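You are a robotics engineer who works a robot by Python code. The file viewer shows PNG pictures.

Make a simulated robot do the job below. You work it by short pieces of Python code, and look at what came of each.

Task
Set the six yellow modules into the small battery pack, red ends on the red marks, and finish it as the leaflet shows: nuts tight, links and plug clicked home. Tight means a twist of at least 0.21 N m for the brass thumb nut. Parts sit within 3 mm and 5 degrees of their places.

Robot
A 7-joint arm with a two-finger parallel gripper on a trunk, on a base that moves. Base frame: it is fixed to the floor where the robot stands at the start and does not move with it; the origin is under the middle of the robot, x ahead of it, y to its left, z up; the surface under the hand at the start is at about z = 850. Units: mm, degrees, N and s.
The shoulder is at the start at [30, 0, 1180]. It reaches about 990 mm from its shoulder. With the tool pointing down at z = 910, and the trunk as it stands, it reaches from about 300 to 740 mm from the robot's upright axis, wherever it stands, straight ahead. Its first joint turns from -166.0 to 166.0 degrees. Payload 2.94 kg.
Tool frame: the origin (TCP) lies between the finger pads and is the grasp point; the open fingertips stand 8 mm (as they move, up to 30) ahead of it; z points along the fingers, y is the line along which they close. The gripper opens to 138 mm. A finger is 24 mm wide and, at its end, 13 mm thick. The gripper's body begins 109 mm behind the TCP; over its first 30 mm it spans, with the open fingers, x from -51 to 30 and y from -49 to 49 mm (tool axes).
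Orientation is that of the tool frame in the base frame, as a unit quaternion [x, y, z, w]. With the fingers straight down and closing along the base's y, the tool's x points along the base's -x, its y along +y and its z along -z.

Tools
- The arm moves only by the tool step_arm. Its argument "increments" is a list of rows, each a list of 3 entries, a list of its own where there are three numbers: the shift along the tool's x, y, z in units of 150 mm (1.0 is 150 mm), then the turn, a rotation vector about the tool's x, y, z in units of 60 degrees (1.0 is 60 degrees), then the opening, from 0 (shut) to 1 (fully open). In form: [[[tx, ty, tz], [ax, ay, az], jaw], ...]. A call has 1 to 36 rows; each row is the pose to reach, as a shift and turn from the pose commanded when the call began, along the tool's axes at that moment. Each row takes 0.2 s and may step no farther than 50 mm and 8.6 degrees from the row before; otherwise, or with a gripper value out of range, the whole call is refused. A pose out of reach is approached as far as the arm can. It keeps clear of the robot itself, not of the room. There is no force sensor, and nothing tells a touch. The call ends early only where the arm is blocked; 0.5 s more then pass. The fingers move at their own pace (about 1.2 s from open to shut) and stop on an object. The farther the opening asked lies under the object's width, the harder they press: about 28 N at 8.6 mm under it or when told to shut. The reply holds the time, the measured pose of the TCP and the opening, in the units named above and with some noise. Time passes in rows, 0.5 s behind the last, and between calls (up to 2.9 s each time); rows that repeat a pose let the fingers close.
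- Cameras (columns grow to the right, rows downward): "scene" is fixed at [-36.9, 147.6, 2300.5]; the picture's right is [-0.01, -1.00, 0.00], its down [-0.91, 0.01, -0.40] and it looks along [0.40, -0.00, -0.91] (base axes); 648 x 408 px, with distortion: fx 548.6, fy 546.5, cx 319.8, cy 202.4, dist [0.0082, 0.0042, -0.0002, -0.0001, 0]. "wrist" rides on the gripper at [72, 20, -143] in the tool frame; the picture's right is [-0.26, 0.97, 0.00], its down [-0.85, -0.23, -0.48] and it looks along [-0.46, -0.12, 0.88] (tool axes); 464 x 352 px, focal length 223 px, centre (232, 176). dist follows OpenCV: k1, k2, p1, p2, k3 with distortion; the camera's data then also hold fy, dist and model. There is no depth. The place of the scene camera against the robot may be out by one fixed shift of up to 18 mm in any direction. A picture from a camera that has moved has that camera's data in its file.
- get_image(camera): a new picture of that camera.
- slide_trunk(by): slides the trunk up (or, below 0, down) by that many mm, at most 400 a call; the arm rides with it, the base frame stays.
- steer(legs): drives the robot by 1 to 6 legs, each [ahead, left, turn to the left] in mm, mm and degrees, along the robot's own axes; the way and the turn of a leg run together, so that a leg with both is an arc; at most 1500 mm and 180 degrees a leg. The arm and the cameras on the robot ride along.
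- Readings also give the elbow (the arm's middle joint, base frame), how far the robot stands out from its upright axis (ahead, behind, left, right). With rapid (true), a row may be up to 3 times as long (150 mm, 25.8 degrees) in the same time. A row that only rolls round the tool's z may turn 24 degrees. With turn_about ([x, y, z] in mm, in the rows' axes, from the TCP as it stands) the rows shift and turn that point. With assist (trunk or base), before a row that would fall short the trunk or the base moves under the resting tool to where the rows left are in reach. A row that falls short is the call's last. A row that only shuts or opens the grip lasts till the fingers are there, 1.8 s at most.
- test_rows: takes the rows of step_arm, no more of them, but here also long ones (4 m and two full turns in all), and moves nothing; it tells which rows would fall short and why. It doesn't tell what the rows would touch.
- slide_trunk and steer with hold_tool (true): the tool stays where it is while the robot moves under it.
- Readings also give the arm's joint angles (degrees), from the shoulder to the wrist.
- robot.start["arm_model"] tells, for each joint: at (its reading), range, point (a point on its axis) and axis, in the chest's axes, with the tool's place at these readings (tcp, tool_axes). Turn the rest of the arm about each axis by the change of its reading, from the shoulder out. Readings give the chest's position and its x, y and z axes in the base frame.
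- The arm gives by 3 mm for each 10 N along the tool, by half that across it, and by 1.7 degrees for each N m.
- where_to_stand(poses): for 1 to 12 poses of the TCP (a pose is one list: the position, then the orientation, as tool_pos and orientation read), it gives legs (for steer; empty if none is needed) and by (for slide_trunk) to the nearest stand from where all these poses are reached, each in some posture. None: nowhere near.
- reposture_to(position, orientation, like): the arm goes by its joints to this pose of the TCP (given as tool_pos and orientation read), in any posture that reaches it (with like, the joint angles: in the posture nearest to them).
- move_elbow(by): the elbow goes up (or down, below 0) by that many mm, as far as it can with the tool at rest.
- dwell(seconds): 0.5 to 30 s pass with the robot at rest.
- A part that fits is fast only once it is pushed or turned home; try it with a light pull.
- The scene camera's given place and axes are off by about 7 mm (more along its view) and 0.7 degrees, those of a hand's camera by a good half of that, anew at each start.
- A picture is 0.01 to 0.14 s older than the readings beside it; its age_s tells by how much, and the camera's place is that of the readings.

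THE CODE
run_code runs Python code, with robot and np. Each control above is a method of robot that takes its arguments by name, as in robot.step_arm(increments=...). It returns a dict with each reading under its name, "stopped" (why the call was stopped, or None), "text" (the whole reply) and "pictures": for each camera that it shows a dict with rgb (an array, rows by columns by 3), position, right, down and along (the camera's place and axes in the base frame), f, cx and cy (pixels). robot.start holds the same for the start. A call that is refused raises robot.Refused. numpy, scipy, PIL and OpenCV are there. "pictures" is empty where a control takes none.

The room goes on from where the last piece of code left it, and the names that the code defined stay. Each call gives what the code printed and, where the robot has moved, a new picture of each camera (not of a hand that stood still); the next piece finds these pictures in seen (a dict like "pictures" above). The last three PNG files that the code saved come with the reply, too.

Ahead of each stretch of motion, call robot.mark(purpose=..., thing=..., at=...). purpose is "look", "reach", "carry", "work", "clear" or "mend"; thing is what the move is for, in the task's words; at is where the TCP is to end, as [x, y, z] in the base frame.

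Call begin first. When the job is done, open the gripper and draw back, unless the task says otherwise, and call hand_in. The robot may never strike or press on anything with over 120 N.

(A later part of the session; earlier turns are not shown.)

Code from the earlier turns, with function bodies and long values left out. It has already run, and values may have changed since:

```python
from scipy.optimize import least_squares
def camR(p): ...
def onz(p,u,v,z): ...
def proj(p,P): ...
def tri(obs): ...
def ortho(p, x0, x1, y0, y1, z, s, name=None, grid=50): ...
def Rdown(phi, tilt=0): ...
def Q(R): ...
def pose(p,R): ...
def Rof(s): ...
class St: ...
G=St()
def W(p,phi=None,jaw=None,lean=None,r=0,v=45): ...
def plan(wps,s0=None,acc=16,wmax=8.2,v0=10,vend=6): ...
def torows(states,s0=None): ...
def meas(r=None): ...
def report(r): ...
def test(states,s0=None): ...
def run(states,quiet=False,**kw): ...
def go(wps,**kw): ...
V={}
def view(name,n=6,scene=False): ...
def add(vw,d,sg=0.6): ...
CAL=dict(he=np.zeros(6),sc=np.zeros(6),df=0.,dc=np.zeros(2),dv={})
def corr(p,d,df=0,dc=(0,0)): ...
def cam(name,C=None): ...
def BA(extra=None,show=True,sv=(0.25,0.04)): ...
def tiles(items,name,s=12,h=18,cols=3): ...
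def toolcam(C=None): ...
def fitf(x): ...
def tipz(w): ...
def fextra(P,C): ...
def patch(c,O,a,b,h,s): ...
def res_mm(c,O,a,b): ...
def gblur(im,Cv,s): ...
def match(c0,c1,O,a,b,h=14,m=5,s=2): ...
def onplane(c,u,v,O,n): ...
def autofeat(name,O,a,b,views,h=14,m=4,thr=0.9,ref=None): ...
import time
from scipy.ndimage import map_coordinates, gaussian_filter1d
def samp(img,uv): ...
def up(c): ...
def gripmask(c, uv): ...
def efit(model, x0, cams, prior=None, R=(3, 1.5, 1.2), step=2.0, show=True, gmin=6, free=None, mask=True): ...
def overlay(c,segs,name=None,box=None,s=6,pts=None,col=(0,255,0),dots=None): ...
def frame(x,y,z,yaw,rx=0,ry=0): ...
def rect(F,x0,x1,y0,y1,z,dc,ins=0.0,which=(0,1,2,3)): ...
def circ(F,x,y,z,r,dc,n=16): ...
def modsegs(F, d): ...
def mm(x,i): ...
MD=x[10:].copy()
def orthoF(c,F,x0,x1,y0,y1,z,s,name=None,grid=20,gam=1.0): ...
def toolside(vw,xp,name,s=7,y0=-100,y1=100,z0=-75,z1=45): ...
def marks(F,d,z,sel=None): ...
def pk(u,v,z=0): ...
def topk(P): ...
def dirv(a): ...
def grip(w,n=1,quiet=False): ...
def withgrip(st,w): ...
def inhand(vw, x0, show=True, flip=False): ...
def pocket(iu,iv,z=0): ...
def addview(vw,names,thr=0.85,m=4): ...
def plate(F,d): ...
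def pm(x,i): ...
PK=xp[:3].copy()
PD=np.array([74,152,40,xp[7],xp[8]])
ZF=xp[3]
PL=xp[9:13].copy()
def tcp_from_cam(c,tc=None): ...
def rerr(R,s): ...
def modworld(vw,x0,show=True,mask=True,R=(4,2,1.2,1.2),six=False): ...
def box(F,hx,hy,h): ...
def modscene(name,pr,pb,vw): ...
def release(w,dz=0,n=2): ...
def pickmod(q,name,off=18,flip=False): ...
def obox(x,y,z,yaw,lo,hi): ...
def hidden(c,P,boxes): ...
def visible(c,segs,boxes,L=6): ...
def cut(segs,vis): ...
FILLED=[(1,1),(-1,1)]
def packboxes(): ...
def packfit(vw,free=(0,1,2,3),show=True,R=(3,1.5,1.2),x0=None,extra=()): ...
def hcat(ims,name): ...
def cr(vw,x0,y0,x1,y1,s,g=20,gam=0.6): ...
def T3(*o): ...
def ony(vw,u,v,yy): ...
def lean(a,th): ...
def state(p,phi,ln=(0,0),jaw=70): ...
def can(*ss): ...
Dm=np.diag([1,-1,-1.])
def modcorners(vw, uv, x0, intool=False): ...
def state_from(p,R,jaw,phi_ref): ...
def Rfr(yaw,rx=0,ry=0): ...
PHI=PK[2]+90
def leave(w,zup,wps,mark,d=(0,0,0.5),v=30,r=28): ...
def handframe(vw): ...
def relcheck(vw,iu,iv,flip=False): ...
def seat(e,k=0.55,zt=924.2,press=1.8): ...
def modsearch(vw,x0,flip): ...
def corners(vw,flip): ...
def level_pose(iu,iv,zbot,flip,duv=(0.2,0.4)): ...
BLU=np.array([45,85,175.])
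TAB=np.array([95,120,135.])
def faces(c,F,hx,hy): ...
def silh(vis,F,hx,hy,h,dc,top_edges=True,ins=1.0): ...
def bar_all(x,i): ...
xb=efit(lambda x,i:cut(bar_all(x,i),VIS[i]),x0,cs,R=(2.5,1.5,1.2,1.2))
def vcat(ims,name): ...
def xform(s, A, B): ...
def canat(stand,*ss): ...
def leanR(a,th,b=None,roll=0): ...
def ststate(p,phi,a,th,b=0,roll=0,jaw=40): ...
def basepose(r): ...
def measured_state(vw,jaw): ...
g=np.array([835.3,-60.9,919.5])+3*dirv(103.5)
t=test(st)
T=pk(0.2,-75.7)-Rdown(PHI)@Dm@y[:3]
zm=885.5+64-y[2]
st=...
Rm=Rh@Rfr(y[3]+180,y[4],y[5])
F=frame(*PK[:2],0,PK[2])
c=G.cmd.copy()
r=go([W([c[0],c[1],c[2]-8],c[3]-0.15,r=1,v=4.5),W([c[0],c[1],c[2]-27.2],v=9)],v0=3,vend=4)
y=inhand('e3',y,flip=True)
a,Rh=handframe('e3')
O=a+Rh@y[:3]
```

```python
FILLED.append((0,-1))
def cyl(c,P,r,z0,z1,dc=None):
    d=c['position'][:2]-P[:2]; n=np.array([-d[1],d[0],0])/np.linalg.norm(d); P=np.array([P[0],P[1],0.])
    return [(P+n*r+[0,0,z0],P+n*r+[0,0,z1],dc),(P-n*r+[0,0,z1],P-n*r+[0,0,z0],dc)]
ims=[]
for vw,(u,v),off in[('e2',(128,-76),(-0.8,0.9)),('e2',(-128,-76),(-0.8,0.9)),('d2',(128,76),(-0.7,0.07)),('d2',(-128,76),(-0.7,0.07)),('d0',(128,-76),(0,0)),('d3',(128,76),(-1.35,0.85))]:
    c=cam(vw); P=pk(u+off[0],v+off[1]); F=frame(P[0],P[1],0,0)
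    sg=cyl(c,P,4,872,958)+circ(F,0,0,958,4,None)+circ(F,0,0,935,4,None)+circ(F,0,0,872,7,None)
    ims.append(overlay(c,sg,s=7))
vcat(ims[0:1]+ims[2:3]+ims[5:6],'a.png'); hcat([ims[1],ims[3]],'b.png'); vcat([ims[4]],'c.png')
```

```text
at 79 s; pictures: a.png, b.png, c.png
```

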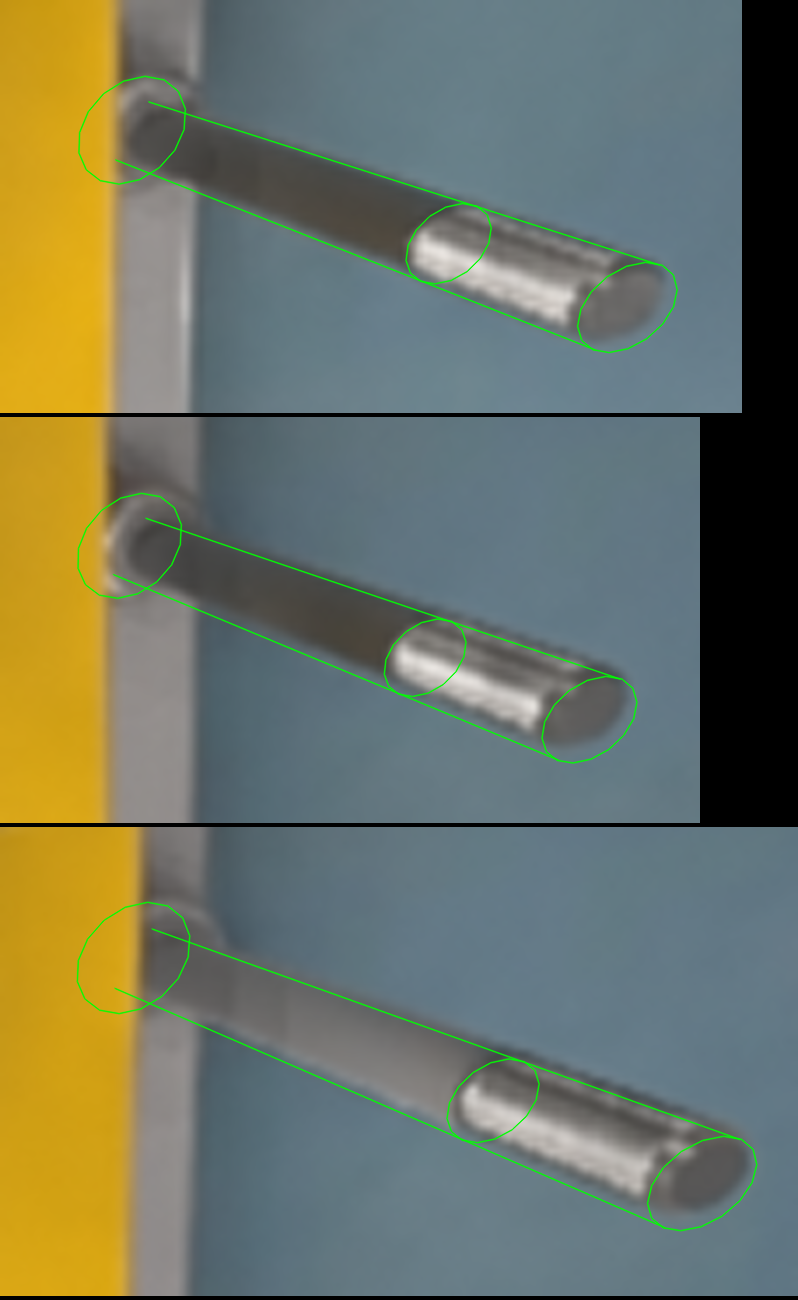

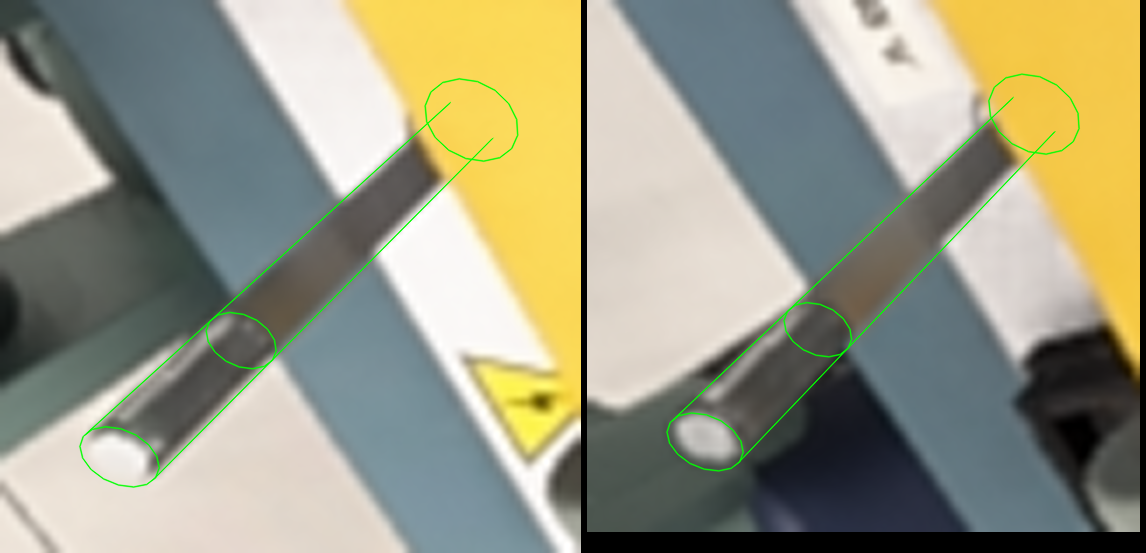

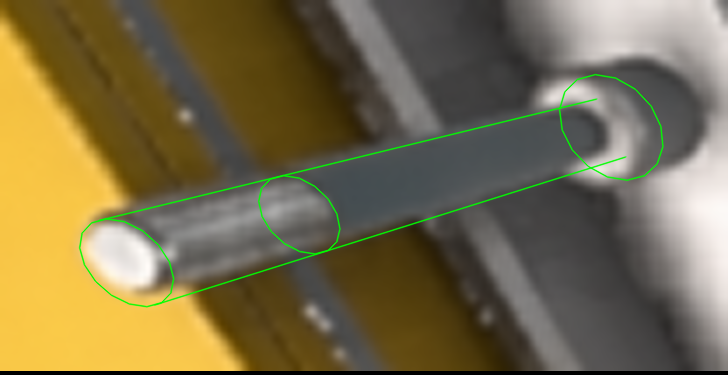

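```python
BAR1=np.array([xb[0],xb[1],853.5]); aB=xb[2]
def tcp_for(P,s,depth):
    # TCP such that the point 'depth' ahead of it lies at P
    return np.array(P,float)-Rof(s)[:,2]*depth
sB=state([0,0,0],aB,lean(193,3.5),44); gB=tcp_for(BAR1,sB,27.2); print(gB,topk(gB))
st=leave(60,1005,[W(gB+[-60,-14,118],aB,44,lean(193,3.5),r=50),W(gB+[-4,-1,35])],('yellow module','reach','blue bar',gB),d=(0,0,2.5))
print(can(st[-1],np.r_[gB,st[-1][3:]]))
run(st); view('g0',4,True)
def barsegs(F,vis,holes=(1,-1),top=True):
    s=silh(vis,F,142,12,11,BLU-TAB,top_edges=top)
    for h in holes: s+=circ(F,128*h,0,0,4.3,-np.array([.3,.5,1]),10)
    return s
c=cam('g0'); fv=faces(c,frame(*BAR1[:2],859,aB),142,12)
qb=efit(lambda x,i:barsegs(frame(*x),fv),[*BAR1[:2],859,aB],[c],R=(4,2,1.2),free=(0,1,3)); print(topk(qb[:3]))
overlay(c,barsegs(frame(*qb),fv),'a.png',box=[0,0,464,352],s=3,dots=G.D[0][:,2:4])
```

```text
[858.31 114.01 880.65] [428.45 -69.25 880.65]
14 rows: every row is in reach
every row is in reach
t 84.1 cmd [854.31 113.01 915.65 102.95   0.79  -3.41  44.  ] | err [-1.61  0.49  0.45] rot [ 0.01 -0.01 -0.11] grip 44.6 J [2.5, 71.8, -12.6, 36.4, 13.5, 69.3, 78.1] chest [115.8, 40.0, 1179.3] 
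efit [860.12 114.19 859.   102.6 ] sd [0.09 0.27 0.05] n [52] mad [0.43]
[430.26 -69.48 859.  ]
at 84 s; pictures: scene, wrist, a.png
```

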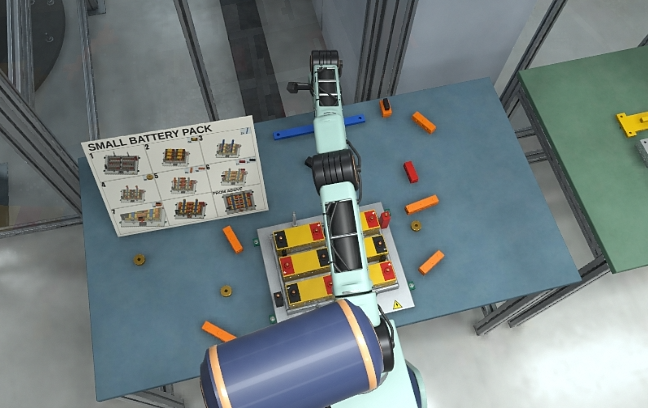

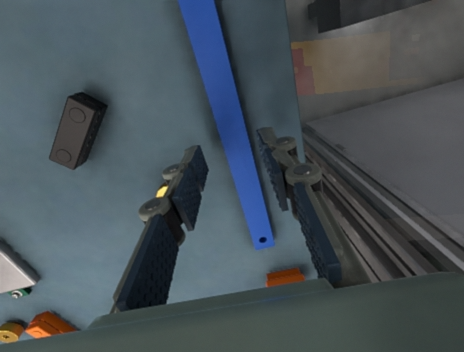

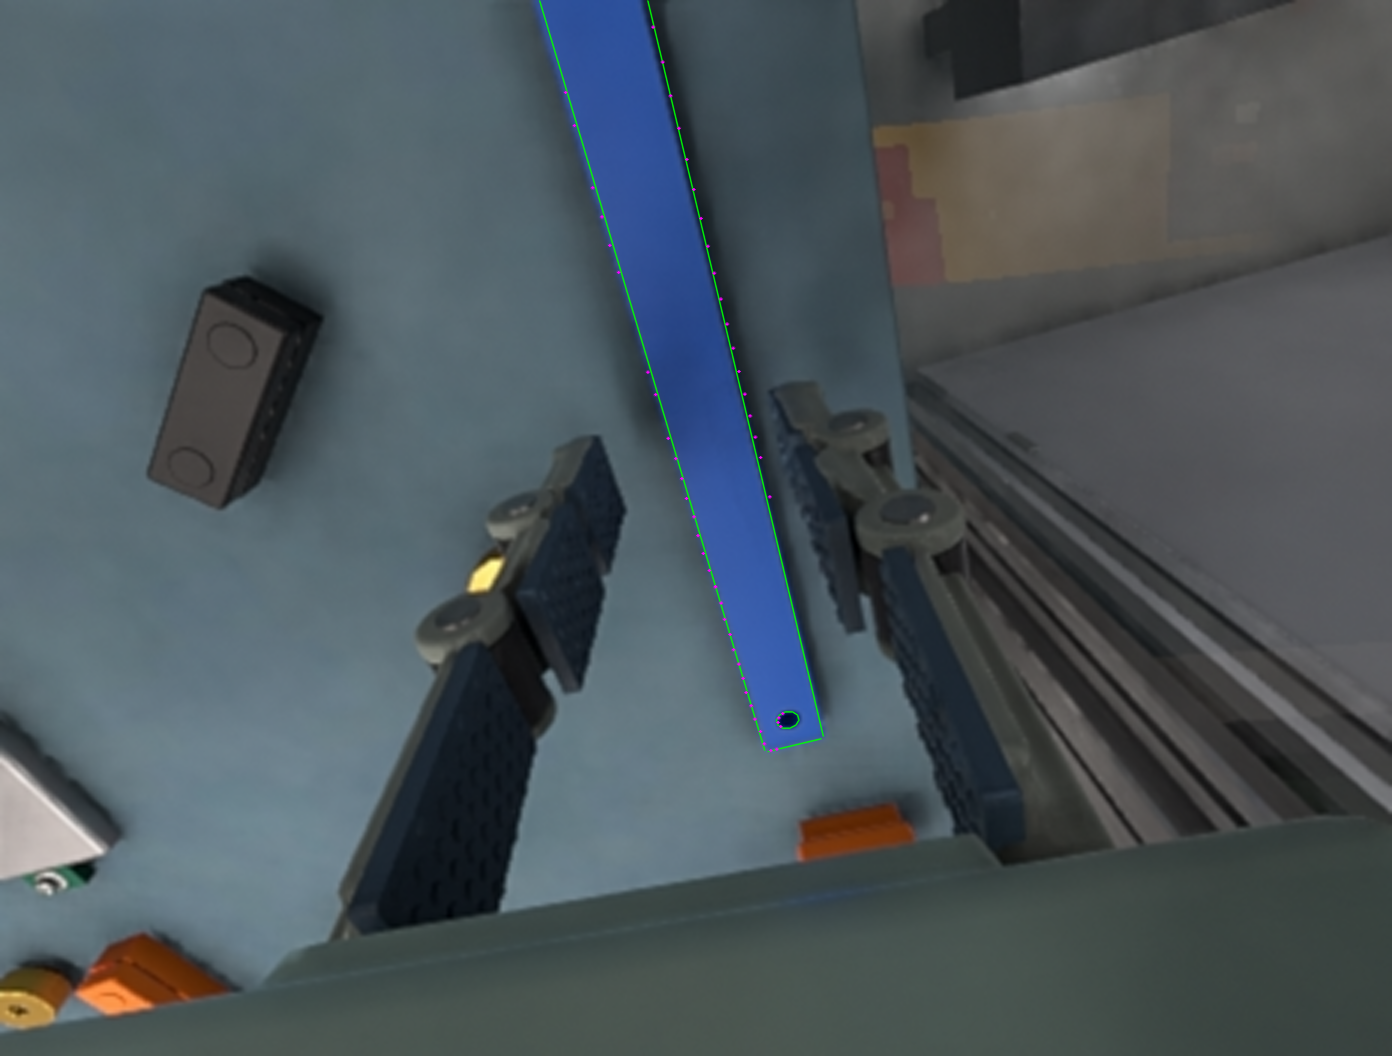

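```python
st=plan([W(gB+[0.4,0,0],aB,v=16)],vend=4)
run(withgrip(st,10))
view('g1',5)
def topsegs(F,vis,hx,hy,dsil,dcr,ins=1.0):
    cs=[(-hx,-hy),(hx,-hy),(hx,hy),(-hx,hy)]; out=[]
    for i in range(4):
        a=F(*cs[i],0); b=F(*cs[(i+1)%4],0); d=(b-a)/np.linalg.norm(b-a); n=max(1,int(np.linalg.norm(b-a)/60)); a=a+d*ins; b=b-d*ins
        for k in range(n): out.append((a+(b-a)*k/n,a+(b-a)*(k+1)/n,np.array(dcr if vis[i] else dsil,float)))
    return out
def barsegs(F,vis,hw=12):
    s=topsegs(F,vis,142,hw,(-.6,-.4,1),(.3,.5,1))
    for h in(1,-1): s+=circ(F,128*h,0,0,4.3,-np.array([.3,.5,1]),10)
    return s
def handcam(vw):
    c=toolcam(); c['rgb']=V[vw]['rgb']
    for k in('position','right','down','along'): c[k]=Dm@c[k]
    return c
def fingerboxes(w):
    z=tipz(w); return [(np.zeros(3),np.eye(3),np.array(lo,float),np.array(hi,float)) for sg in(1,-1) for lo,hi in[([-13,min(sg*w/2,sg*(w/2+14)),-z-1],[13,max(sg*w/2,sg*(w/2+14)),80]),([-15,min(sg*(w/2+3),sg*(w/2+24)),30-z],[15,max(sg*(w/2+3),sg*(w/2+24)),110])]]+[(np.zeros(3),np.eye(3),np.array([-52,-50,107.]),np.array([31,50,140.]))]
def inhand2(vw,model,x0,free,extra=(),R=(4,2,1.2,1.2),name='a.png',prior=None,box=[100,0,380,320],s=4,show=True):
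    c=handcam(vw); vis=visible(c,model(np.array(x0,float)),fingerboxes(V[vw]['grip'])+list(extra),L=3)
    x=efit(lambda x,i:cut(model(x),vis),x0,[c],R=R,mask=False,free=free,prior=prior,show=show)
    if name: overlay(c,cut(model(x),vis),name,box=box,s=s,dots=G.D[0][:,2:4])
    return x
barm=lambda x:barsegs(frame(*x[:6]),[True,False,False,False],x[6])
yb=inhand2('g1',barm,[0,0,-22,0,0,0,12],free=(0,1,2,3,5))
```

```text
t 86.0 cmd [858.71 114.01 880.65 102.95   0.79  -3.41  10.  ] | err [-0.41  0.19  0.05] rot [ 0.01 -0.01 -0.11] grip 24.3 J [3.0, 76.7, -12.5, 32.3, 13.6, 68.5, 78.4] chest [115.8, 40.0, 1179.3] 
efit [269.02  -0.17 -21.08   0.1    0.     0.54  12.  ] sd [0. 0. 0. 0. 0.] n [0] mad [None]
at 86 s; pictures: scene, wrist, a.png
```

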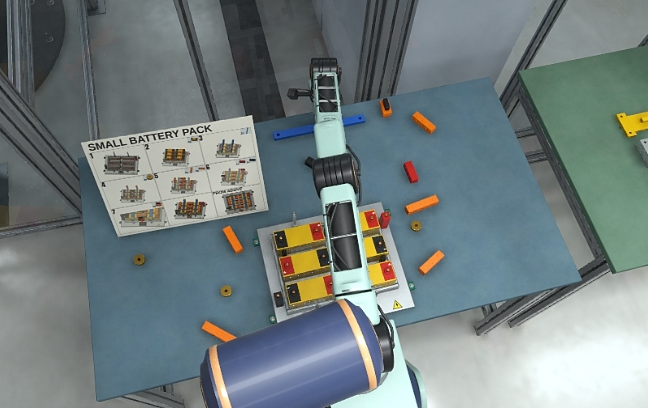

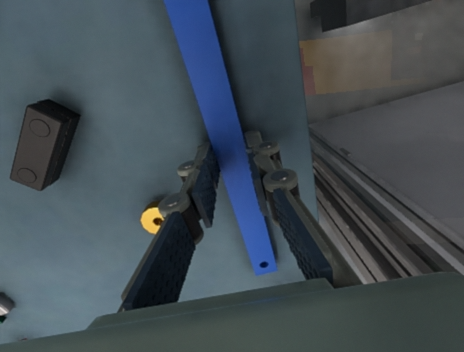

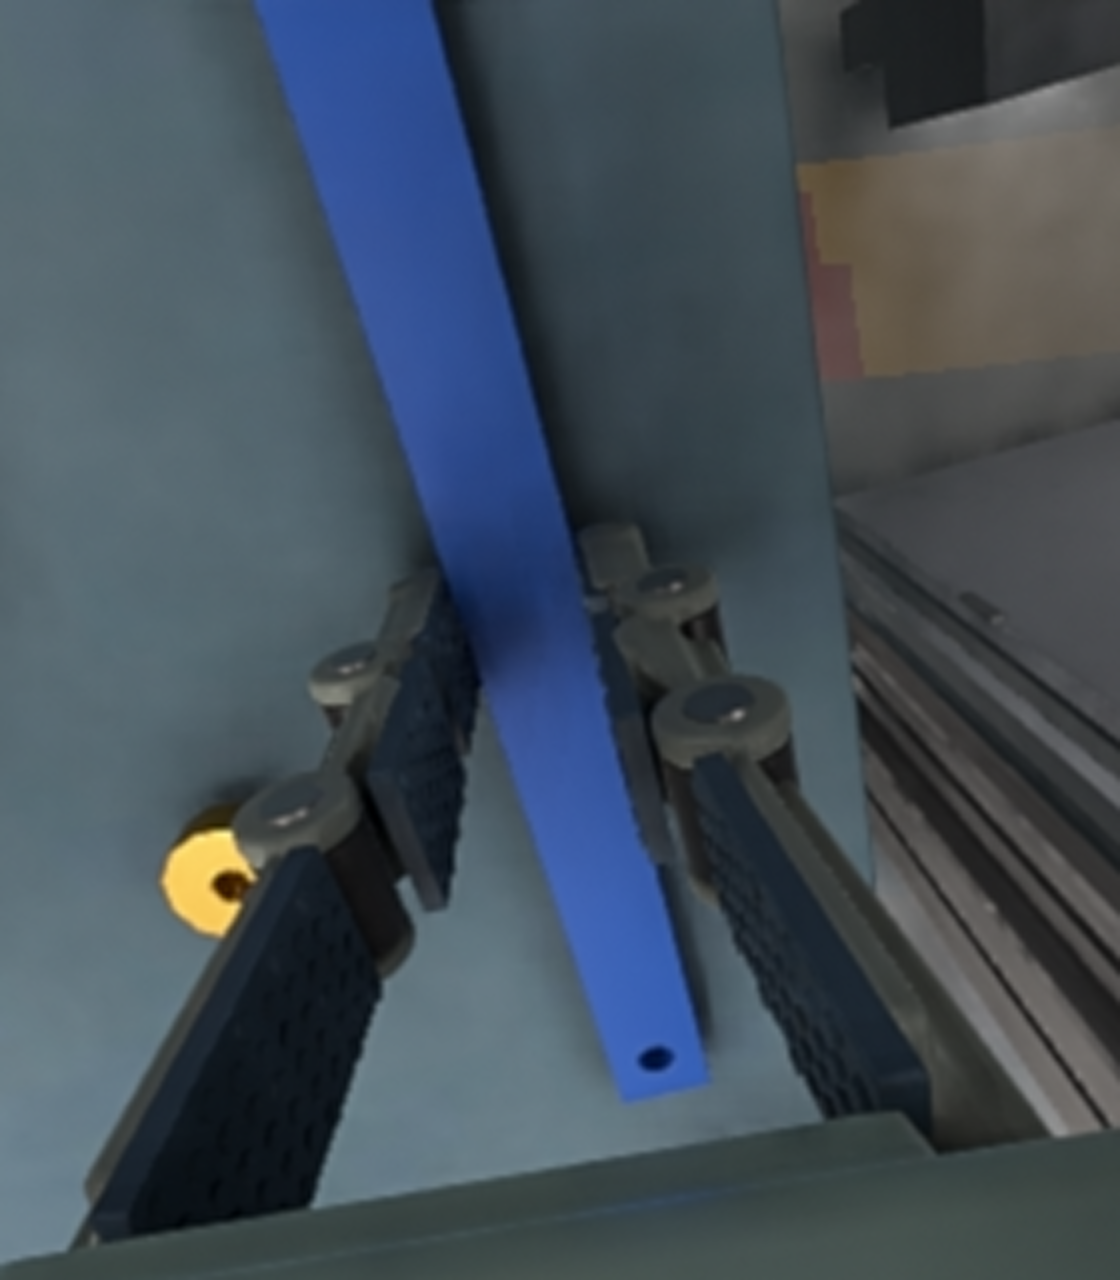

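```python
def fingerboxes(w):
    z=tipz(w); return [(np.zeros(3),np.eye(3),np.array(lo,float),np.array(hi,float)) for sg in(1,-1) for lo,hi in[([-12.5,min(sg*(w/2-.3),sg*(w/2+14)),-z-1],[12.5,max(sg*(w/2-.3),sg*(w/2+14)),60]),([-15,min(sg*(w/2+3),sg*(w/2+24)),30-z],[15,max(sg*(w/2+3),sg*(w/2+24)),100])]]+[(np.zeros(3),np.eye(3),np.array([-52,-50,112.]),np.array([24,50,140.]))]
def inhand2(vw,model,x0,free,extra=(),R=(4,2,1.2,1.2),name='a.png',sp=3.0,box=[100,0,380,320],s=4,show=True):
    x0=np.array(x0,float); c=handcam(vw); vis=visible(c,model(x0),fingerboxes(V[vw]['grip'])+list(extra),L=3)
    x=efit(lambda x,i:cut(model(x),vis),x0,[c],R=R,mask=False,free=free,prior=lambda x:(x-x0)/sp,show=show)
    if name: overlay(c,cut(model(x),vis),name,box=box,s=s,dots=G.D[0][:,2:4])
    return x
yb=inhand2('g1',barm,[0,0,-21.3,0,0,0,12],free=(0,1,2,3,5))
yb2=inhand2('g1',barm,yb,free=(0,1,2,3,4,5),name=None)
```

```text
efit [  3.    -0.53 -19.18   0.02   0.     0.15  12.  ] sd [1.27 0.06 0.35 0.06 0.31] n [178] mad [0.11]
efit [  2.94  -0.52 -19.68   0.03   2.13   0.31  12.  ] sd [1.29 0.06 0.49 0.05 1.5  0.29] n [182] mad [0.11]
at 86 s; pictures: a.png
```

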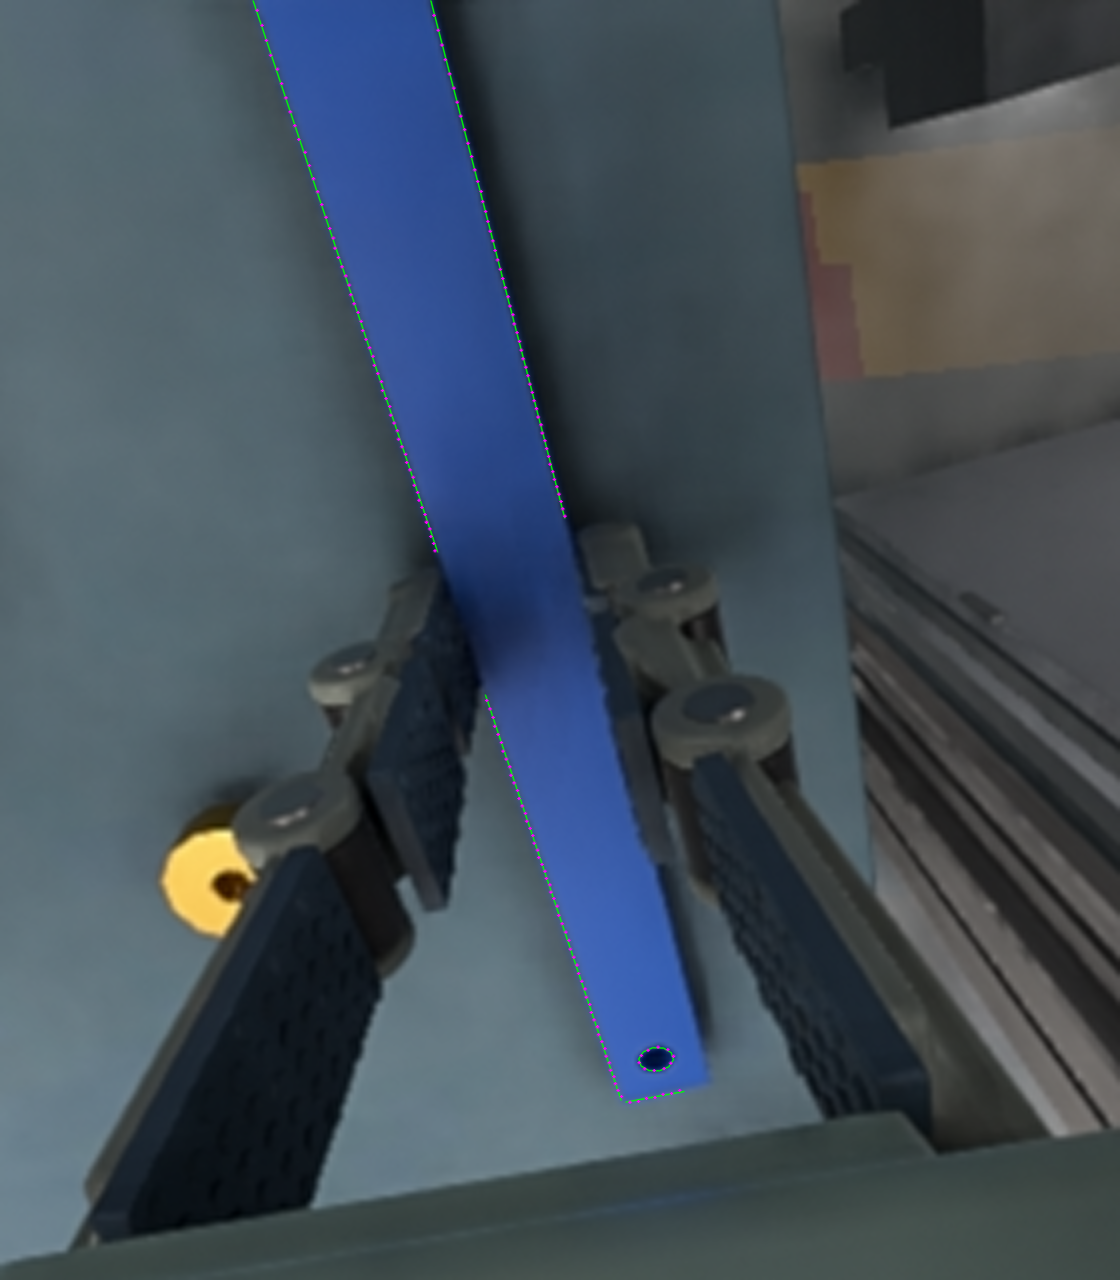

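```python
aP=PK[2]+180
def bar_target(iv,zbot,yb,roll,duv=(0,0)):
    s=state([0,0,0],aP-yb[3],lean(aP+90,roll),10); P=pk(duv[0],iv*76+duv[1],zbot+5.5)
    s[:3]=P-Rof(s)@Dm@(np.array(yb[:3])+[0,0,-5.5]); return s
ybar=[0.2,-0.1,-21.6,0.02]
sT=bar_target(-1,961.5,ybar,1.5); print(sT)
robot.mark(purpose='carry',thing='blue bar',at=[sT[0],sT[1],957])
c=G.cmd[:3]
st=plan([W(c+[-6,-1.4,40],r=25,v=25),W(pk(300,-72,1015),aB+22,r=60),W(sT[:3]+[0,0,20],sT[3],lean=sT[4:6],r=12),W(sT[:3],v=7)],vend=3); t=test(st); print(st)
assert 'every row' in t['text']
run(st); view('g2',6,True)
yb=inhand2('g2',barm,[0,0,-21.6,0,2,0,12],free=(0,1,3,5,6),name='b.png')
c=cam('g2'); sg=[]
for u,v in[(128,-76),(128,76)]:
    P=pk(u,v); sg+=cyl(c,P,4,872,957.5)+circ(frame(P[0],P[1],0,0),0,0,957.5,4,None)
for k in FILLED: sg+=modsegs(frame(*pocket(*k)[:2],924.2,PHI),MD)
overlay(c,sg,'a.png',box=[0,0,464,352],s=3)
```

```text
[442.88   9.73 994.09 193.06   1.46   0.34  10.  ]
16 rows: every row is in reach
[[ 856.03  113.38  898.29  102.96    0.79   -3.41   10.  ]
 [ 842.83  110.08  926.87  104.83    0.79   -3.41   10.  ]
 [ 810.01  101.71  954.54  110.86    0.79   -3.41   10.  ]
 [ 775.6    92.93  981.76  117.23    0.79   -3.41   10.  ]
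 [ 738.25   83.45 1004.02  124.59    0.81   -3.29   10.  ]
 [ 701.51   74.22 1014.12  132.56    0.86   -2.98   10.  ]
 [ 667.28   65.68 1014.79  140.53    0.94   -2.55   10.  ]
 [ 633.26   57.19 1014.68  148.49    1.02   -2.11   10.  ]
 [ 599.24   48.71 1014.58  156.46    1.1    -1.68   10.  ]
 [ 565.22   40.23 1014.47  164.42    1.18   -1.24   10.  ]
 [ 531.2    31.75 1014.36  172.38    1.26   -0.8    10.  ]
 [ 497.18   23.27 1014.26  180.35    1.34   -0.36   10.  ]
 [ 465.63   15.4  1014.16  187.73    1.41    0.05   10.  ]
 [ 445.4    10.36 1011.4   192.47    1.46    0.31   10.  ]
 [ 442.88    9.73 1000.55  193.06    1.46    0.34   10.  ]
 [ 442.88    9.73  994.09  193.06    1.46    0.34   10.  ]]
t 89.6 cmd [442.88   9.73 994.09 193.06   1.46   0.34  10.  ] | err [-0.08 -0.33 -0.69] rot [0.09 0.18 0.15] grip 24.3 J [19.2, 6.7, -0.7, 138.5, 2.7, 35.5, -23.6] chest [116.0, 40.0, 1179.3] 
efit [ -0.36   0.02 -21.6   -0.02   2.     0.01  11.68] sd [1.24 0.04 0.07 0.4  0.04] n [174] mad [0.16]
at 90 s; pictures: scene, wrist, b.png, a.png
```

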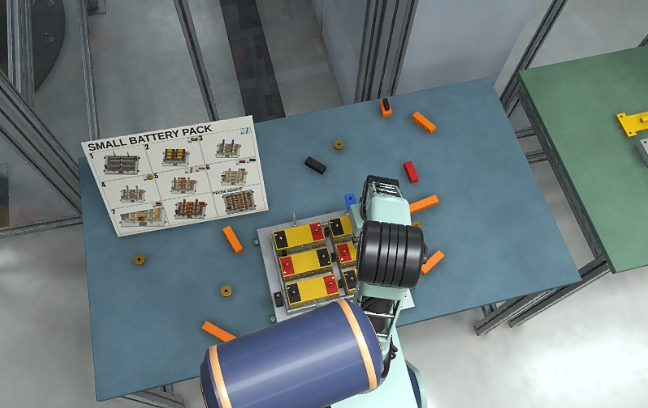

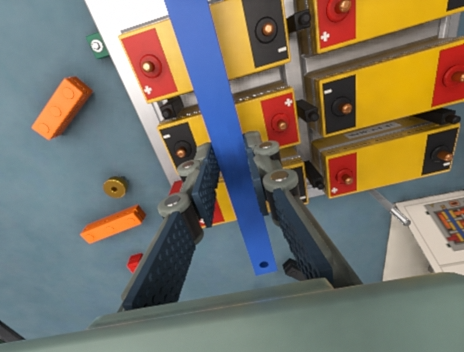

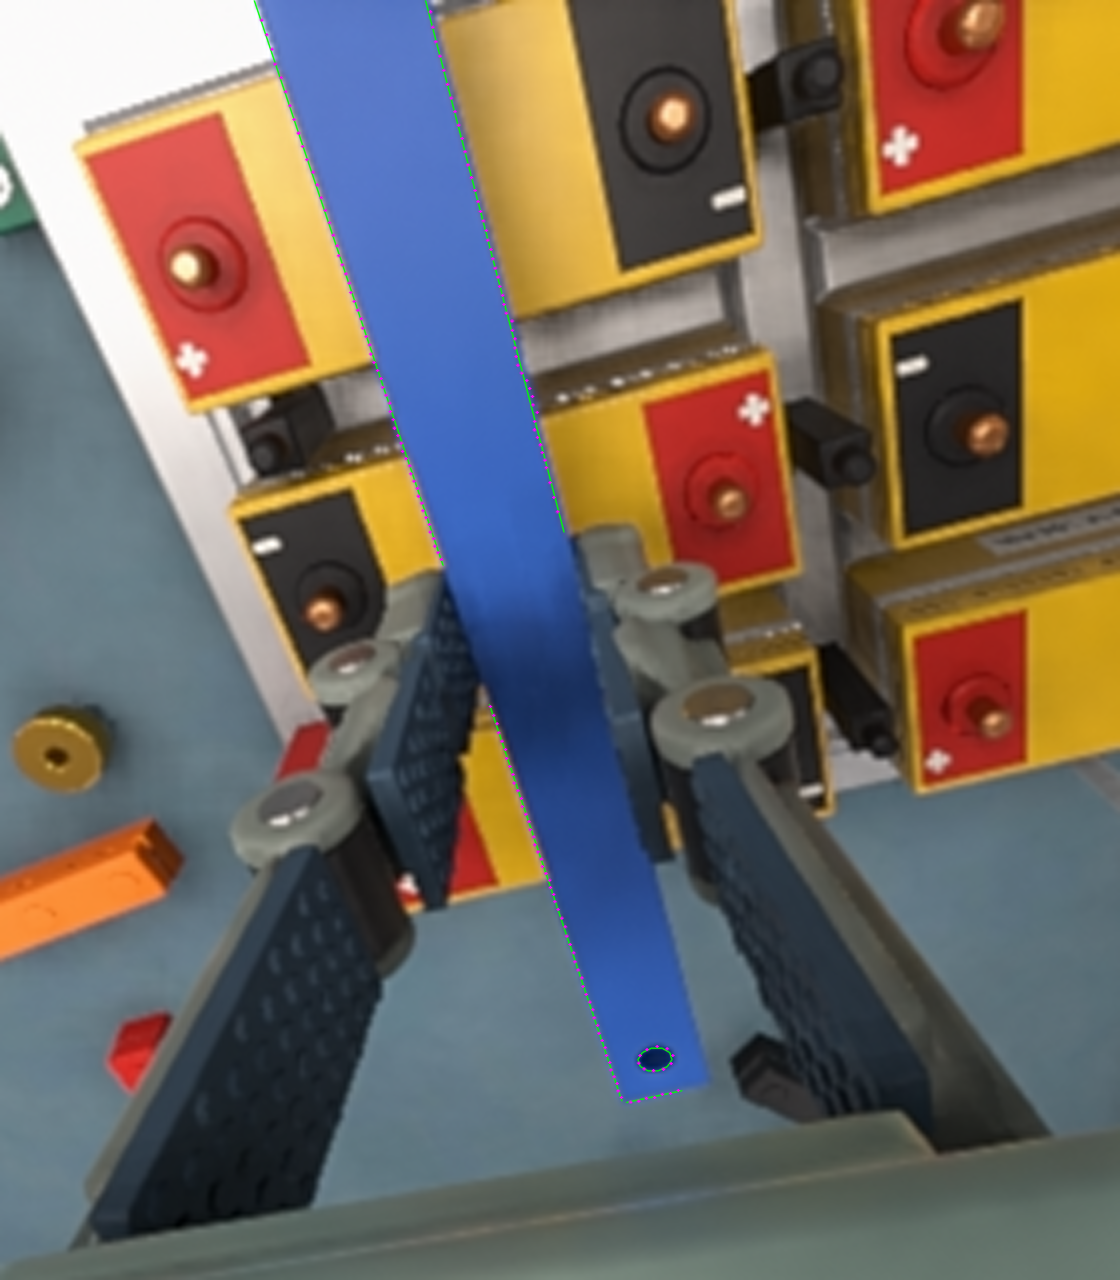

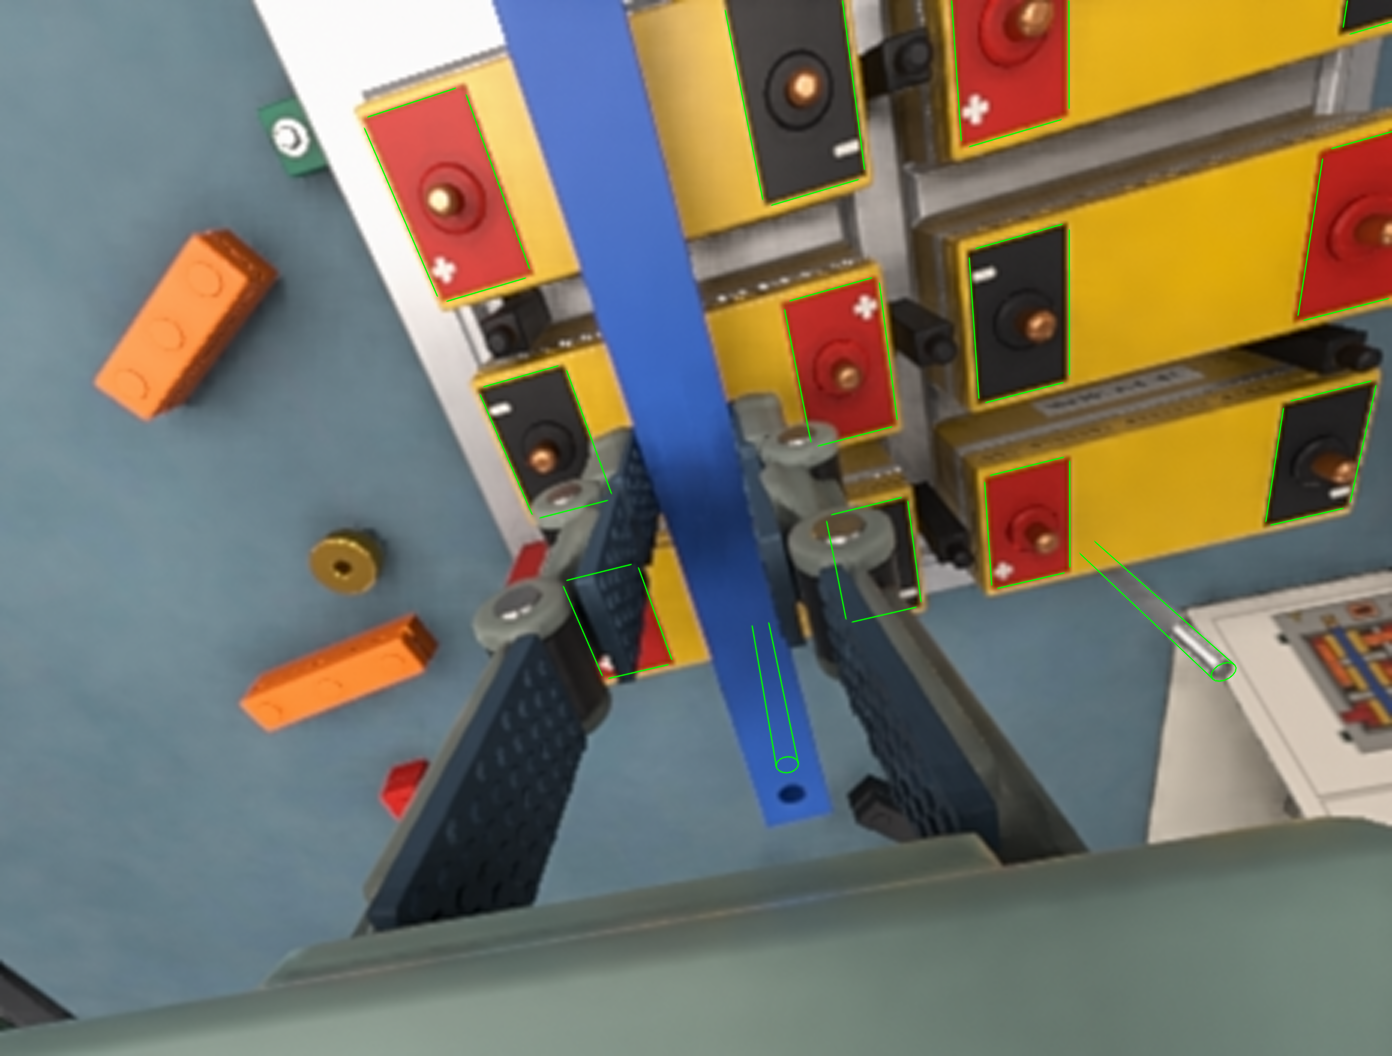

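```python
I0=frame(0,0,0,0)
def edgepts(c,segs,Rr,step=2.5,gmin=6,boxes=(),mask=True):
    U=up(c); H,Wd=c['rgb'].shape[:2]; out=[]
    for j,(P0,P1,dc) in enumerate(segs):
        if min((P0-c['position'])@c['along'],(P1-c['position'])@c['along'])<10: continue
        a,b=proj(c,[P0,P1]); L=np.linalg.norm(b-a)
        if L<0.3: continue
        n=max(1,min(60,int(L/step))); t=(np.arange(n)+.5)/n; P=P0+(P1-P0)*t[:,None]
        uv=proj(c,P); d=(b-a)/L; nn=np.array([d[1],-d[0]])
        ok=(uv[:,0]>3)&(uv[:,0]<Wd-4)&(uv[:,1]>3)&(uv[:,1]<H-4)
        if not ok.any(): continue
        if mask: ok&=~gripmask(c,uv)
        if len(boxes): ok&=~hidden(c,P,boxes)
        if not ok.any(): continue
        g=np.arange(-Rr-.5,Rr+.51,.125)
        pr=np.mean([samp(U,((uv+d*o)[:,None,:]+g[None,:,None]*nn+.5)*4-.5) for o in(-.5,0,.5)],0)
        gr=gaussian_filter1d(pr,2.5,axis=1,order=1,mode='nearest')*8
        sc=np.linalg.norm(gr,axis=2) if dc is None else gr@(np.array(dc,float)/np.linalg.norm(dc))
        for k in np.where(ok)[0]:
            m=sc[k,4:-4].argmax()+4
            if m in(4,len(g)-5) or sc[k,m]<gmin: continue
            y0,y1,y2=sc[k,m-1:m+2]; o=g[m]+.125*(y0-y2)/(2*(y0-2*y1+y2)); out.append((*P[k],*(uv[k]+o*nn),*nn))
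    return np.array(out).reshape(-1,7)
MK=[(1,1),(-1,1),(1,-1),(-1,-1),(0,1),(0,-1)]
MP={k:np.array([0.,0,0]) for k in MK}; ZS=924.2
def modframe(k,mp=None,zs=None):
    m=MP[k] if mp is None else mp; P=pk(k[0]*74+m[0],k[1]*76+m[1]); return P+[0,0,ZS if zs is None else zs],PHI+m[2]+(180 if k[0]==0 else 0)
def fixedsegs(c,studs=True):
    F=frame(*PK[:2],0,PK[2]); s=marks(F,PD,ZF)+plate(F,PL)
    return s
def heldbox(vw,lo,hi):
    a,Rh=handframe(vw); return (a,Rh,np.array(lo,float),np.array(hi,float))
def collect(vw,c,filled,extra,Rr):
    global FILLED
    sv=FILLED; FILLED=filled; bx=packboxes(); FILLED=sv
    res=[]; e=edgepts(c,fixedsegs(c),Rr,boxes=bx+list(extra),step=4)
    if len(e): res.append((None,e))
    term=[obox(*frame(*modframe(k)[0],modframe(k)[1])(sx*48.5,0,0),0,[-5,-5,0],[5,5,13]) for k in filled for sx in(1,-1)]
    for k in filled:
        O,yw=modframe(k); e=edgepts(c,modsegs(frame(*O,yw),MD),Rr,boxes=[b for i,b in enumerate(bx[len(filled):]) if i<11]+term+list(extra))
        if len(e): e[:,:3]=(e[:,:3]-O)@Rfr(yw); res.append((k,e))
    return res
def rob(e,s=0.25): e=e/s; return np.sign(e)*np.sqrt(np.log1p(e*e))
def resid(c,data,mp=None,zs=None):
    r=[]
    for k,e in data:
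        if k is None: P=e[:,:3]
        else: O,yw=modframe(k,None if mp is None else mp[k],zs); P=O+e[:,:3]@Rfr(yw).T
        r.append(((proj(c,P)-e[:,3:5])*e[:,5:7]).sum(1))
    return np.concatenate(r) if r else np.zeros(0)
hm=lambda vw:[heldbox(vw,[-90,-30,-76],[70,30,8])]
JV={'w0':([],[]),'w1':([],[]),'a1':([],hm('a1')),'a2':([],hm('a2')),'b2':(MK[:1],hm('b2')),'c2':(MK[:2],hm('c2')),'c3':(MK[:2],hm('c3')),'f2':(MK[:3],hm('f2')),'f4':(MK[:3],hm('f4')),'f5':(MK[:3],hm('f5')),'d0':(MK[:4],[]),
    'd2':(MK[:4],hm('d2')),'d4':(MK[:4],hm('d4')),'d5':(MK[:4],hm('d5')),'e2':(MK[:5],hm('e2')),'e3':(MK[:5],hm('e3')),'g2':(MK,[heldbox('g2',[-143,-13.5,-34],[143,13.5,-20])])}
def joint(JV,rounds=(2.5,1.2),she=(0.3,0.1)):
    global ZS
    vs=list(JV); nv=len(vs)
    for Rr in rounds:
        data=[collect(v,cam(v),*JV[v],Rr) for v in vs]; he0=CAL['he'].copy()
        x0=np.r_[np.concatenate([MP[k] for k in MK]),ZS,he0,np.concatenate([CAL['dv'].get(v,np.zeros(6)) for v in vs])]
        def f(x,det=False):
            mp={k:x[3*i:3*i+3] for i,k in enumerate(MK)}; C=dict(CAL); C['he']=x[19:25]; C['dv']={v:x[25+6*i:31+6*i] for i,v in enumerate(vs)}
            rs=[resid(cam(v,C),data[i],mp,x[18]) for i,v in enumerate(vs)]
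            if det: return rs
            dv=x[25:].reshape(-1,6)
            return np.r_[rob(np.concatenate(rs))*0.4,(x[:18].reshape(6,3)/[0.7,0.7,0.3]).ravel(),(dv/[.6,.6,.6,.06,.06,.06]).ravel(),(x[19:25]-HE0)/np.repeat(she,3)]
        s=least_squares(f,x0,x_scale=1.0,max_nfev=12); x=s.x
        for i,k in enumerate(MK): MP[k]=x[3*i:3*i+3]
        ZS=x[18]; CAL['he']=x[19:25]; CAL['dv'].update({v:x[25+6*i:31+6*i] for i,v in enumerate(vs)})
    for v,r in zip(vs,f(x,True)): print(v,len(r),'mad %.2f'%np.median(np.abs(r)),camR(cam(v))@CAL['dv'][v][:3],camR(cam(v))@CAL['dv'][v][3:])
    print(MP,ZS,'he',CAL['he'],'was',HE0)
HE0=CAL['he'].copy(); t0=time.time(); joint(JV); print(time.time()-t0)
```

```text
w0 174 mad 0.08 [ 0.61 -0.7  -0.23] [-0.03 -0.04  0.04]
w1 95 mad 0.09 [-0.18 -0.28 -0.07] [-0.01  0.01 -0.03]
a1 89 mad 0.10 [ 0.27 -0.45 -0.13] [-0.02 -0.02 -0.01]
a2 99 mad 0.22 [-0.48  0.39 -0.59] [ 0.02 -0.01 -0.02]
b2 222 mad 0.12 [-0.28  0.58 -0.01] [ 0.06  0.01 -0.  ]
c2 141 mad 0.08 [-0.47  0.24  0.1 ] [ 0.02  0.02 -0.01]
c3 115 mad 0.10 [ 0.09 -0.81  0.86] [-0.04  0.03  0.01]
f2 215 mad 0.11 [-0.58 -0.01 -0.17] [0.01 0.04 0.03]
f4 227 mad 0.12 [-0.17  0.8   0.81] [ 0.02 -0.04  0.05]
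f5 193 mad 0.14 [-0.64 -0.79  0.71] [ 0.    0.01 -0.01]
d0 87 mad 0.09 [-0.09 -0.43 -0.  ] [ 0.01  0.   -0.  ]
d2 246 mad 0.08 [ 0.5  -0.12  0.33] [ 0.03 -0.   -0.03]
d4 256 mad 0.09 [ 0.94  1.06 -0.21] [-0.01 -0.07  0.1 ]
d5 271 mad 0.10 [ 0.49 -0.06  0.58] [ 0.   -0.03 -0.01]
e2 339 mad 0.10 [ 1.06 -0.24 -0.69] [-0.05 -0.04 -0.05]
e3 351 mad 0.09 [ 0.02  0.37 -0.81] [-0.04  0.03 -0.07]
g2 475 mad 0.12 [ 0.08 -0.04  0.32] [-0.01  0.02 -0.01]
{(1, 1): array([0.76, 0.3 , 0.04]), (-1, 1): array([ 0.35, -0.13, -0.23]), (1, -1): array([0.61, 0.24, 0.09]), (-1, -1): array([-0.06,  0.56, -0.02]), (0, 1): array([ 0.31, -0.45, -0.01]), (0, -1): array([ 0.48, -0.43,  0.12])} 924.2703040794905 he [-0.29  2.61  7.79 -0.36  0.28  0.09] was [-0.22  2.48  7.92 -0.31  0.22  0.05]
12.907006740570068
at 90 s; pictures: none, as the robot has not moved
```

```python
def register(vw,extra=(),rounds=(3,1.2),show=True):
    for Rr in rounds:
        data=collect(vw,cam(vw),MK,extra,Rr)
        def f(x):
            C=dict(CAL); C['dv']={vw:x}; return np.r_[rob(resid(cam(vw,C),data))*0.4,x/[.7,.7,.7,.06,.06,.06]]
        s=least_squares(f,CAL['dv'].get(vw,np.zeros(6))); CAL['dv'][vw]=s.x
    r=resid(cam(vw),data); a,Ra=tcp_from_cam(cam(vw)); cm=V[vw]['cmd']; Rp=Rfr(PK[2])
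    if show: print('reg',vw,len(r),'mad %.2f'%np.median(np.abs(r)),'dv',camR(cam(vw))@s.x[:3],'| tcp-cmd (u,v,z)',Rp.T@(a-cm[:3]),'rot',Rp.T@rerr(Ra,cm))
    return Rp.T@(a-cm[:3])
def barholes(vw,yb):
    a,Rh=handframe(vw); F=frame(*yb[:6])
    for h in(1,-1): print('hole',h,'top',topk(a+Rh@F(128*h,0,0)),'bottom',topk(a+Rh@F(128*h,0,-11)))
register('g2',JV['g2'][1])
yb=inhand2('g2',barm,[0,0,-21.6,0,2,0,11.7],free=(0,1,3,5,6),name=None,sp=np.array([.5,1,1,1,1,1,1]))
barholes('g2',yb)
```

```text
reg g2 475 mad 0.12 dv [ 0.08 -0.04  0.33] | tcp-cmd (u,v,z) [ 0.26 -0.93 -1.81] rot [0.08 0.2  0.21]
efit [ -0.07  -0.05 -21.6    0.     2.     0.34  11.71] sd [0.46 0.03 0.03 0.16 0.03] n [185] mad [0.16]
hole 1 top [-127.55  -77.52  970.37] bottom [-127.52  -77.6   959.37]
hole -1 top [128.45 -76.67 971.  ] bottom [128.47 -76.75 960.  ]
at 90 s; pictures: none, as the robot has not moved
```

```python
def nudge(du,dv,dz=0,dphi=0,n=2,dlean=(0,0)):
    c=G.cmd.copy(); d=np.r_[Rfr(PK[2])@[du,dv,dz],dphi,(Rfr(PK[2])@[*dlean,0])[:2],0]
    return run([c+d*(i+1)/n for i in range(n)])
nudge(-0.4,1.1,-0.5,-0.19)
view('g3',5); register('g3',[heldbox('g3',[-143,-13.5,-34],[143,13.5,-20])]); barholes('g3',yb)
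```

```text
t 90.3 cmd [442.24  10.71 993.59 192.87   1.46   0.34  10.  ] | err [-1.44  0.59  0.21] rot [ 0.09  0.18 -0.24] grip 24.3 J [19.0, 6.4, -0.6, 138.7, 2.6, 35.6, -22.9] chest [115.7, 40.1, 1179.3] 
reg g3 474 mad 0.16 dv [ 0.68  0.12 -0.41] | tcp-cmd (u,v,z) [-0.21 -0.53 -0.24] rot [ 0.06  0.03 -0.09]
hole 1 top [-128.35  -74.92  971.08] bottom [-128.3   -75.01  960.08]
hole -1 top [127.64 -76.28 972.44] bottom [127.7  -76.37 961.44]
at 90 s; pictures: scene, wrist
```

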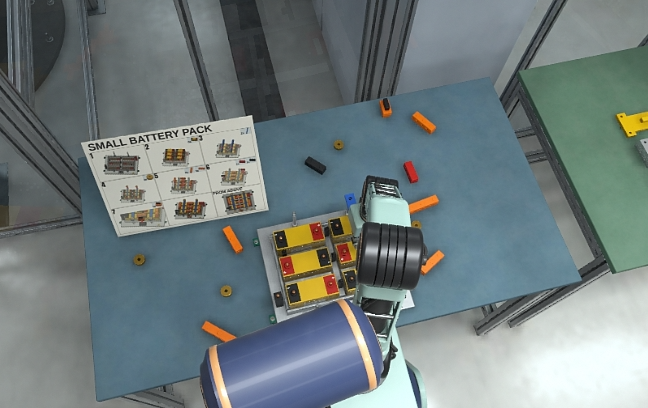

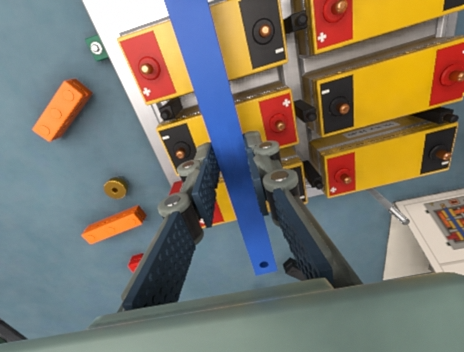

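```python
Rp=Rfr(PK[2])
for vw in list(JV)+['g3']:
    a,Ra=tcp_from_cam(cam(vw)); cm=V[vw]['cmd']
    print(vw,'true',Rp.T@(a-cm[:3]),Rp.T@rerr(Ra,cm),' read',Rp.T@(V[vw]['tp']-cm[:3]),Rp.T@rerr(V[vw]['tR'],cm))
```

```text
w0 true [-0.42 -1.55 -0.27] [0.   0.02 0.  ]  read [0.19 0.37 0.1 ] [0. 0. 0.]
w1 true [-0.89 -1.37  0.74] [-0.1   0.25  0.07]  read [-1.    0.54  0.1 ] [-0.05  0.15  0.04]
a1 true [-0.46 -0.81  0.46] [0.15 0.23 0.19]  read [-0.37 -1.37  0.8 ] [0.09 0.07 0.08]
a2 true [0.88 0.2  4.64] [0.08 0.35 0.02]  read [0.11 0.45 6.3 ] [0.04 0.32 0.05]
b2 true [-0.07 -1.07 -1.75] [ 0.13 -0.22 -0.04]  read [-0.   -0.43 -1.5 ] [ 0.05 -0.25 -0.2 ]
c2 true [-0.02 -0.76 -0.42] [0.01 0.23 0.21]  read [-0.02 -0.82  0.5 ] [-0.05  0.25  0.05]
c3 true [ 0.46 -0.24  1.43] [0.01 0.01 0.27]  read [-0.04 -0.99  2.18] [0.   0.   0.25]
f2 true [-1.49  1.53 -1.38] [ 0.34 -0.29  0.08]  read [-0.72  1.33 -0.2 ] [ 0.38 -0.24 -0.1 ]
f4 true [ 0.81 -0.12 -0.53] [0.3  0.15 0.02]  read [0.82 0.05 0.22] [ 0.14 -0.03 -0.08]
f5 true [-0.09  0.25  1.23] [ 0.1   0.02 -0.03]  read [0.57 1.61 2.5 ] [ 0.07  0.06 -0.07]
d0 true [-1.65 -0.88 -0.68] [0.31 0.29 0.28]  read [-1.07 -1.6   0.3 ] [ 0.27  0.21 -0.09]
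d2 true [ 0.79  1.09 -1.51] [-0.08  0.14  0.04]  read [ 1.34  1.12 -0.3 ] [-0.07  0.09 -0.01]
d4 true [-0.05 -0.21 -0.17] [ 0.02 -0.07  0.06]  read [0.12 0.29 0.03] [-0.05  0.04  0.03]
d5 true [-0.2  -0.78  1.7 ] [0.1  0.07 0.02]  read [-0.4  -1.84  2.13] [ 0.12  0.04 -0.13]
e2 true [-0.16 -0.06 -0.25] [0.11 0.15 0.15]  read [-0.18 -0.13  0.64] [0.09 0.07 0.06]
e3 true [-0.08 -0.51  1.49] [0.37 0.06 0.19]  read [-1.38 -0.88  3.44] [ 0.16 -0.02  0.21]
g2 true [ 0.26 -0.93 -1.81] [0.08 0.2  0.21]  read [-0.15 -0.3  -0.69] [0.13 0.16 0.15]
g3 true [-0.21 -0.53 -0.24] [ 0.06  0.03 -0.09]  read [-1.27  0.9   0.21] [ 0.13  0.16 -0.24]
at 90 s; pictures: none, as the robot has not moved
```

```python
c=G.cmd.copy(); d=np.r_[Rp@[0.3,-0.55,0],0.19,0,0,0]; dz=np.array([0,0,1.,0,0,0,0])
run([c+d*.6-dz*0.5,c+d-dz*1.5,c+d-dz*3,c+d-dz*5,c+d-dz*7.5,c+d-dz*10])
view('g4',5); register('g4',[heldbox('g4',[-143,-13.5,-34],[143,13.5,-20])])
yb4=inhand2('g4',barm,yb,free=(1,3,5),name='b.png',box=[180,180,340,300],s=7); barholes('g4',yb4)
```

```text
t 91.6 cmd [442.66  10.24 983.59 193.06   1.46   0.34  10.  ] | err [-0.86  0.16  6.61] rot [ 0.11  0.07 -0.2 ] grip 24.0 J [19.1, 7.2, -0.7, 138.7, 2.7, 34.8, -23.3] chest [116.2, 39.6, 1180.1] 
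reg g4 468 mad 0.14 dv [0.19 0.19 1.1 ] | tcp-cmd (u,v,z) [-0.37 -1.05  6.15] rot [ 0.    0.15 -0.1 ]
efit [ -0.07   0.08 -21.6   -0.21   2.     0.39  11.71] sd [0.02 0.02 0.05] n [184] mad [0.16]
hole 1 top [-128.26  -76.07  967.61] bottom [-128.21  -76.16  956.61]
hole -1 top [127.74 -77.57 968.67] bottom [127.78 -77.67 957.67]
at 92 s; pictures: scene, wrist, b.png
```

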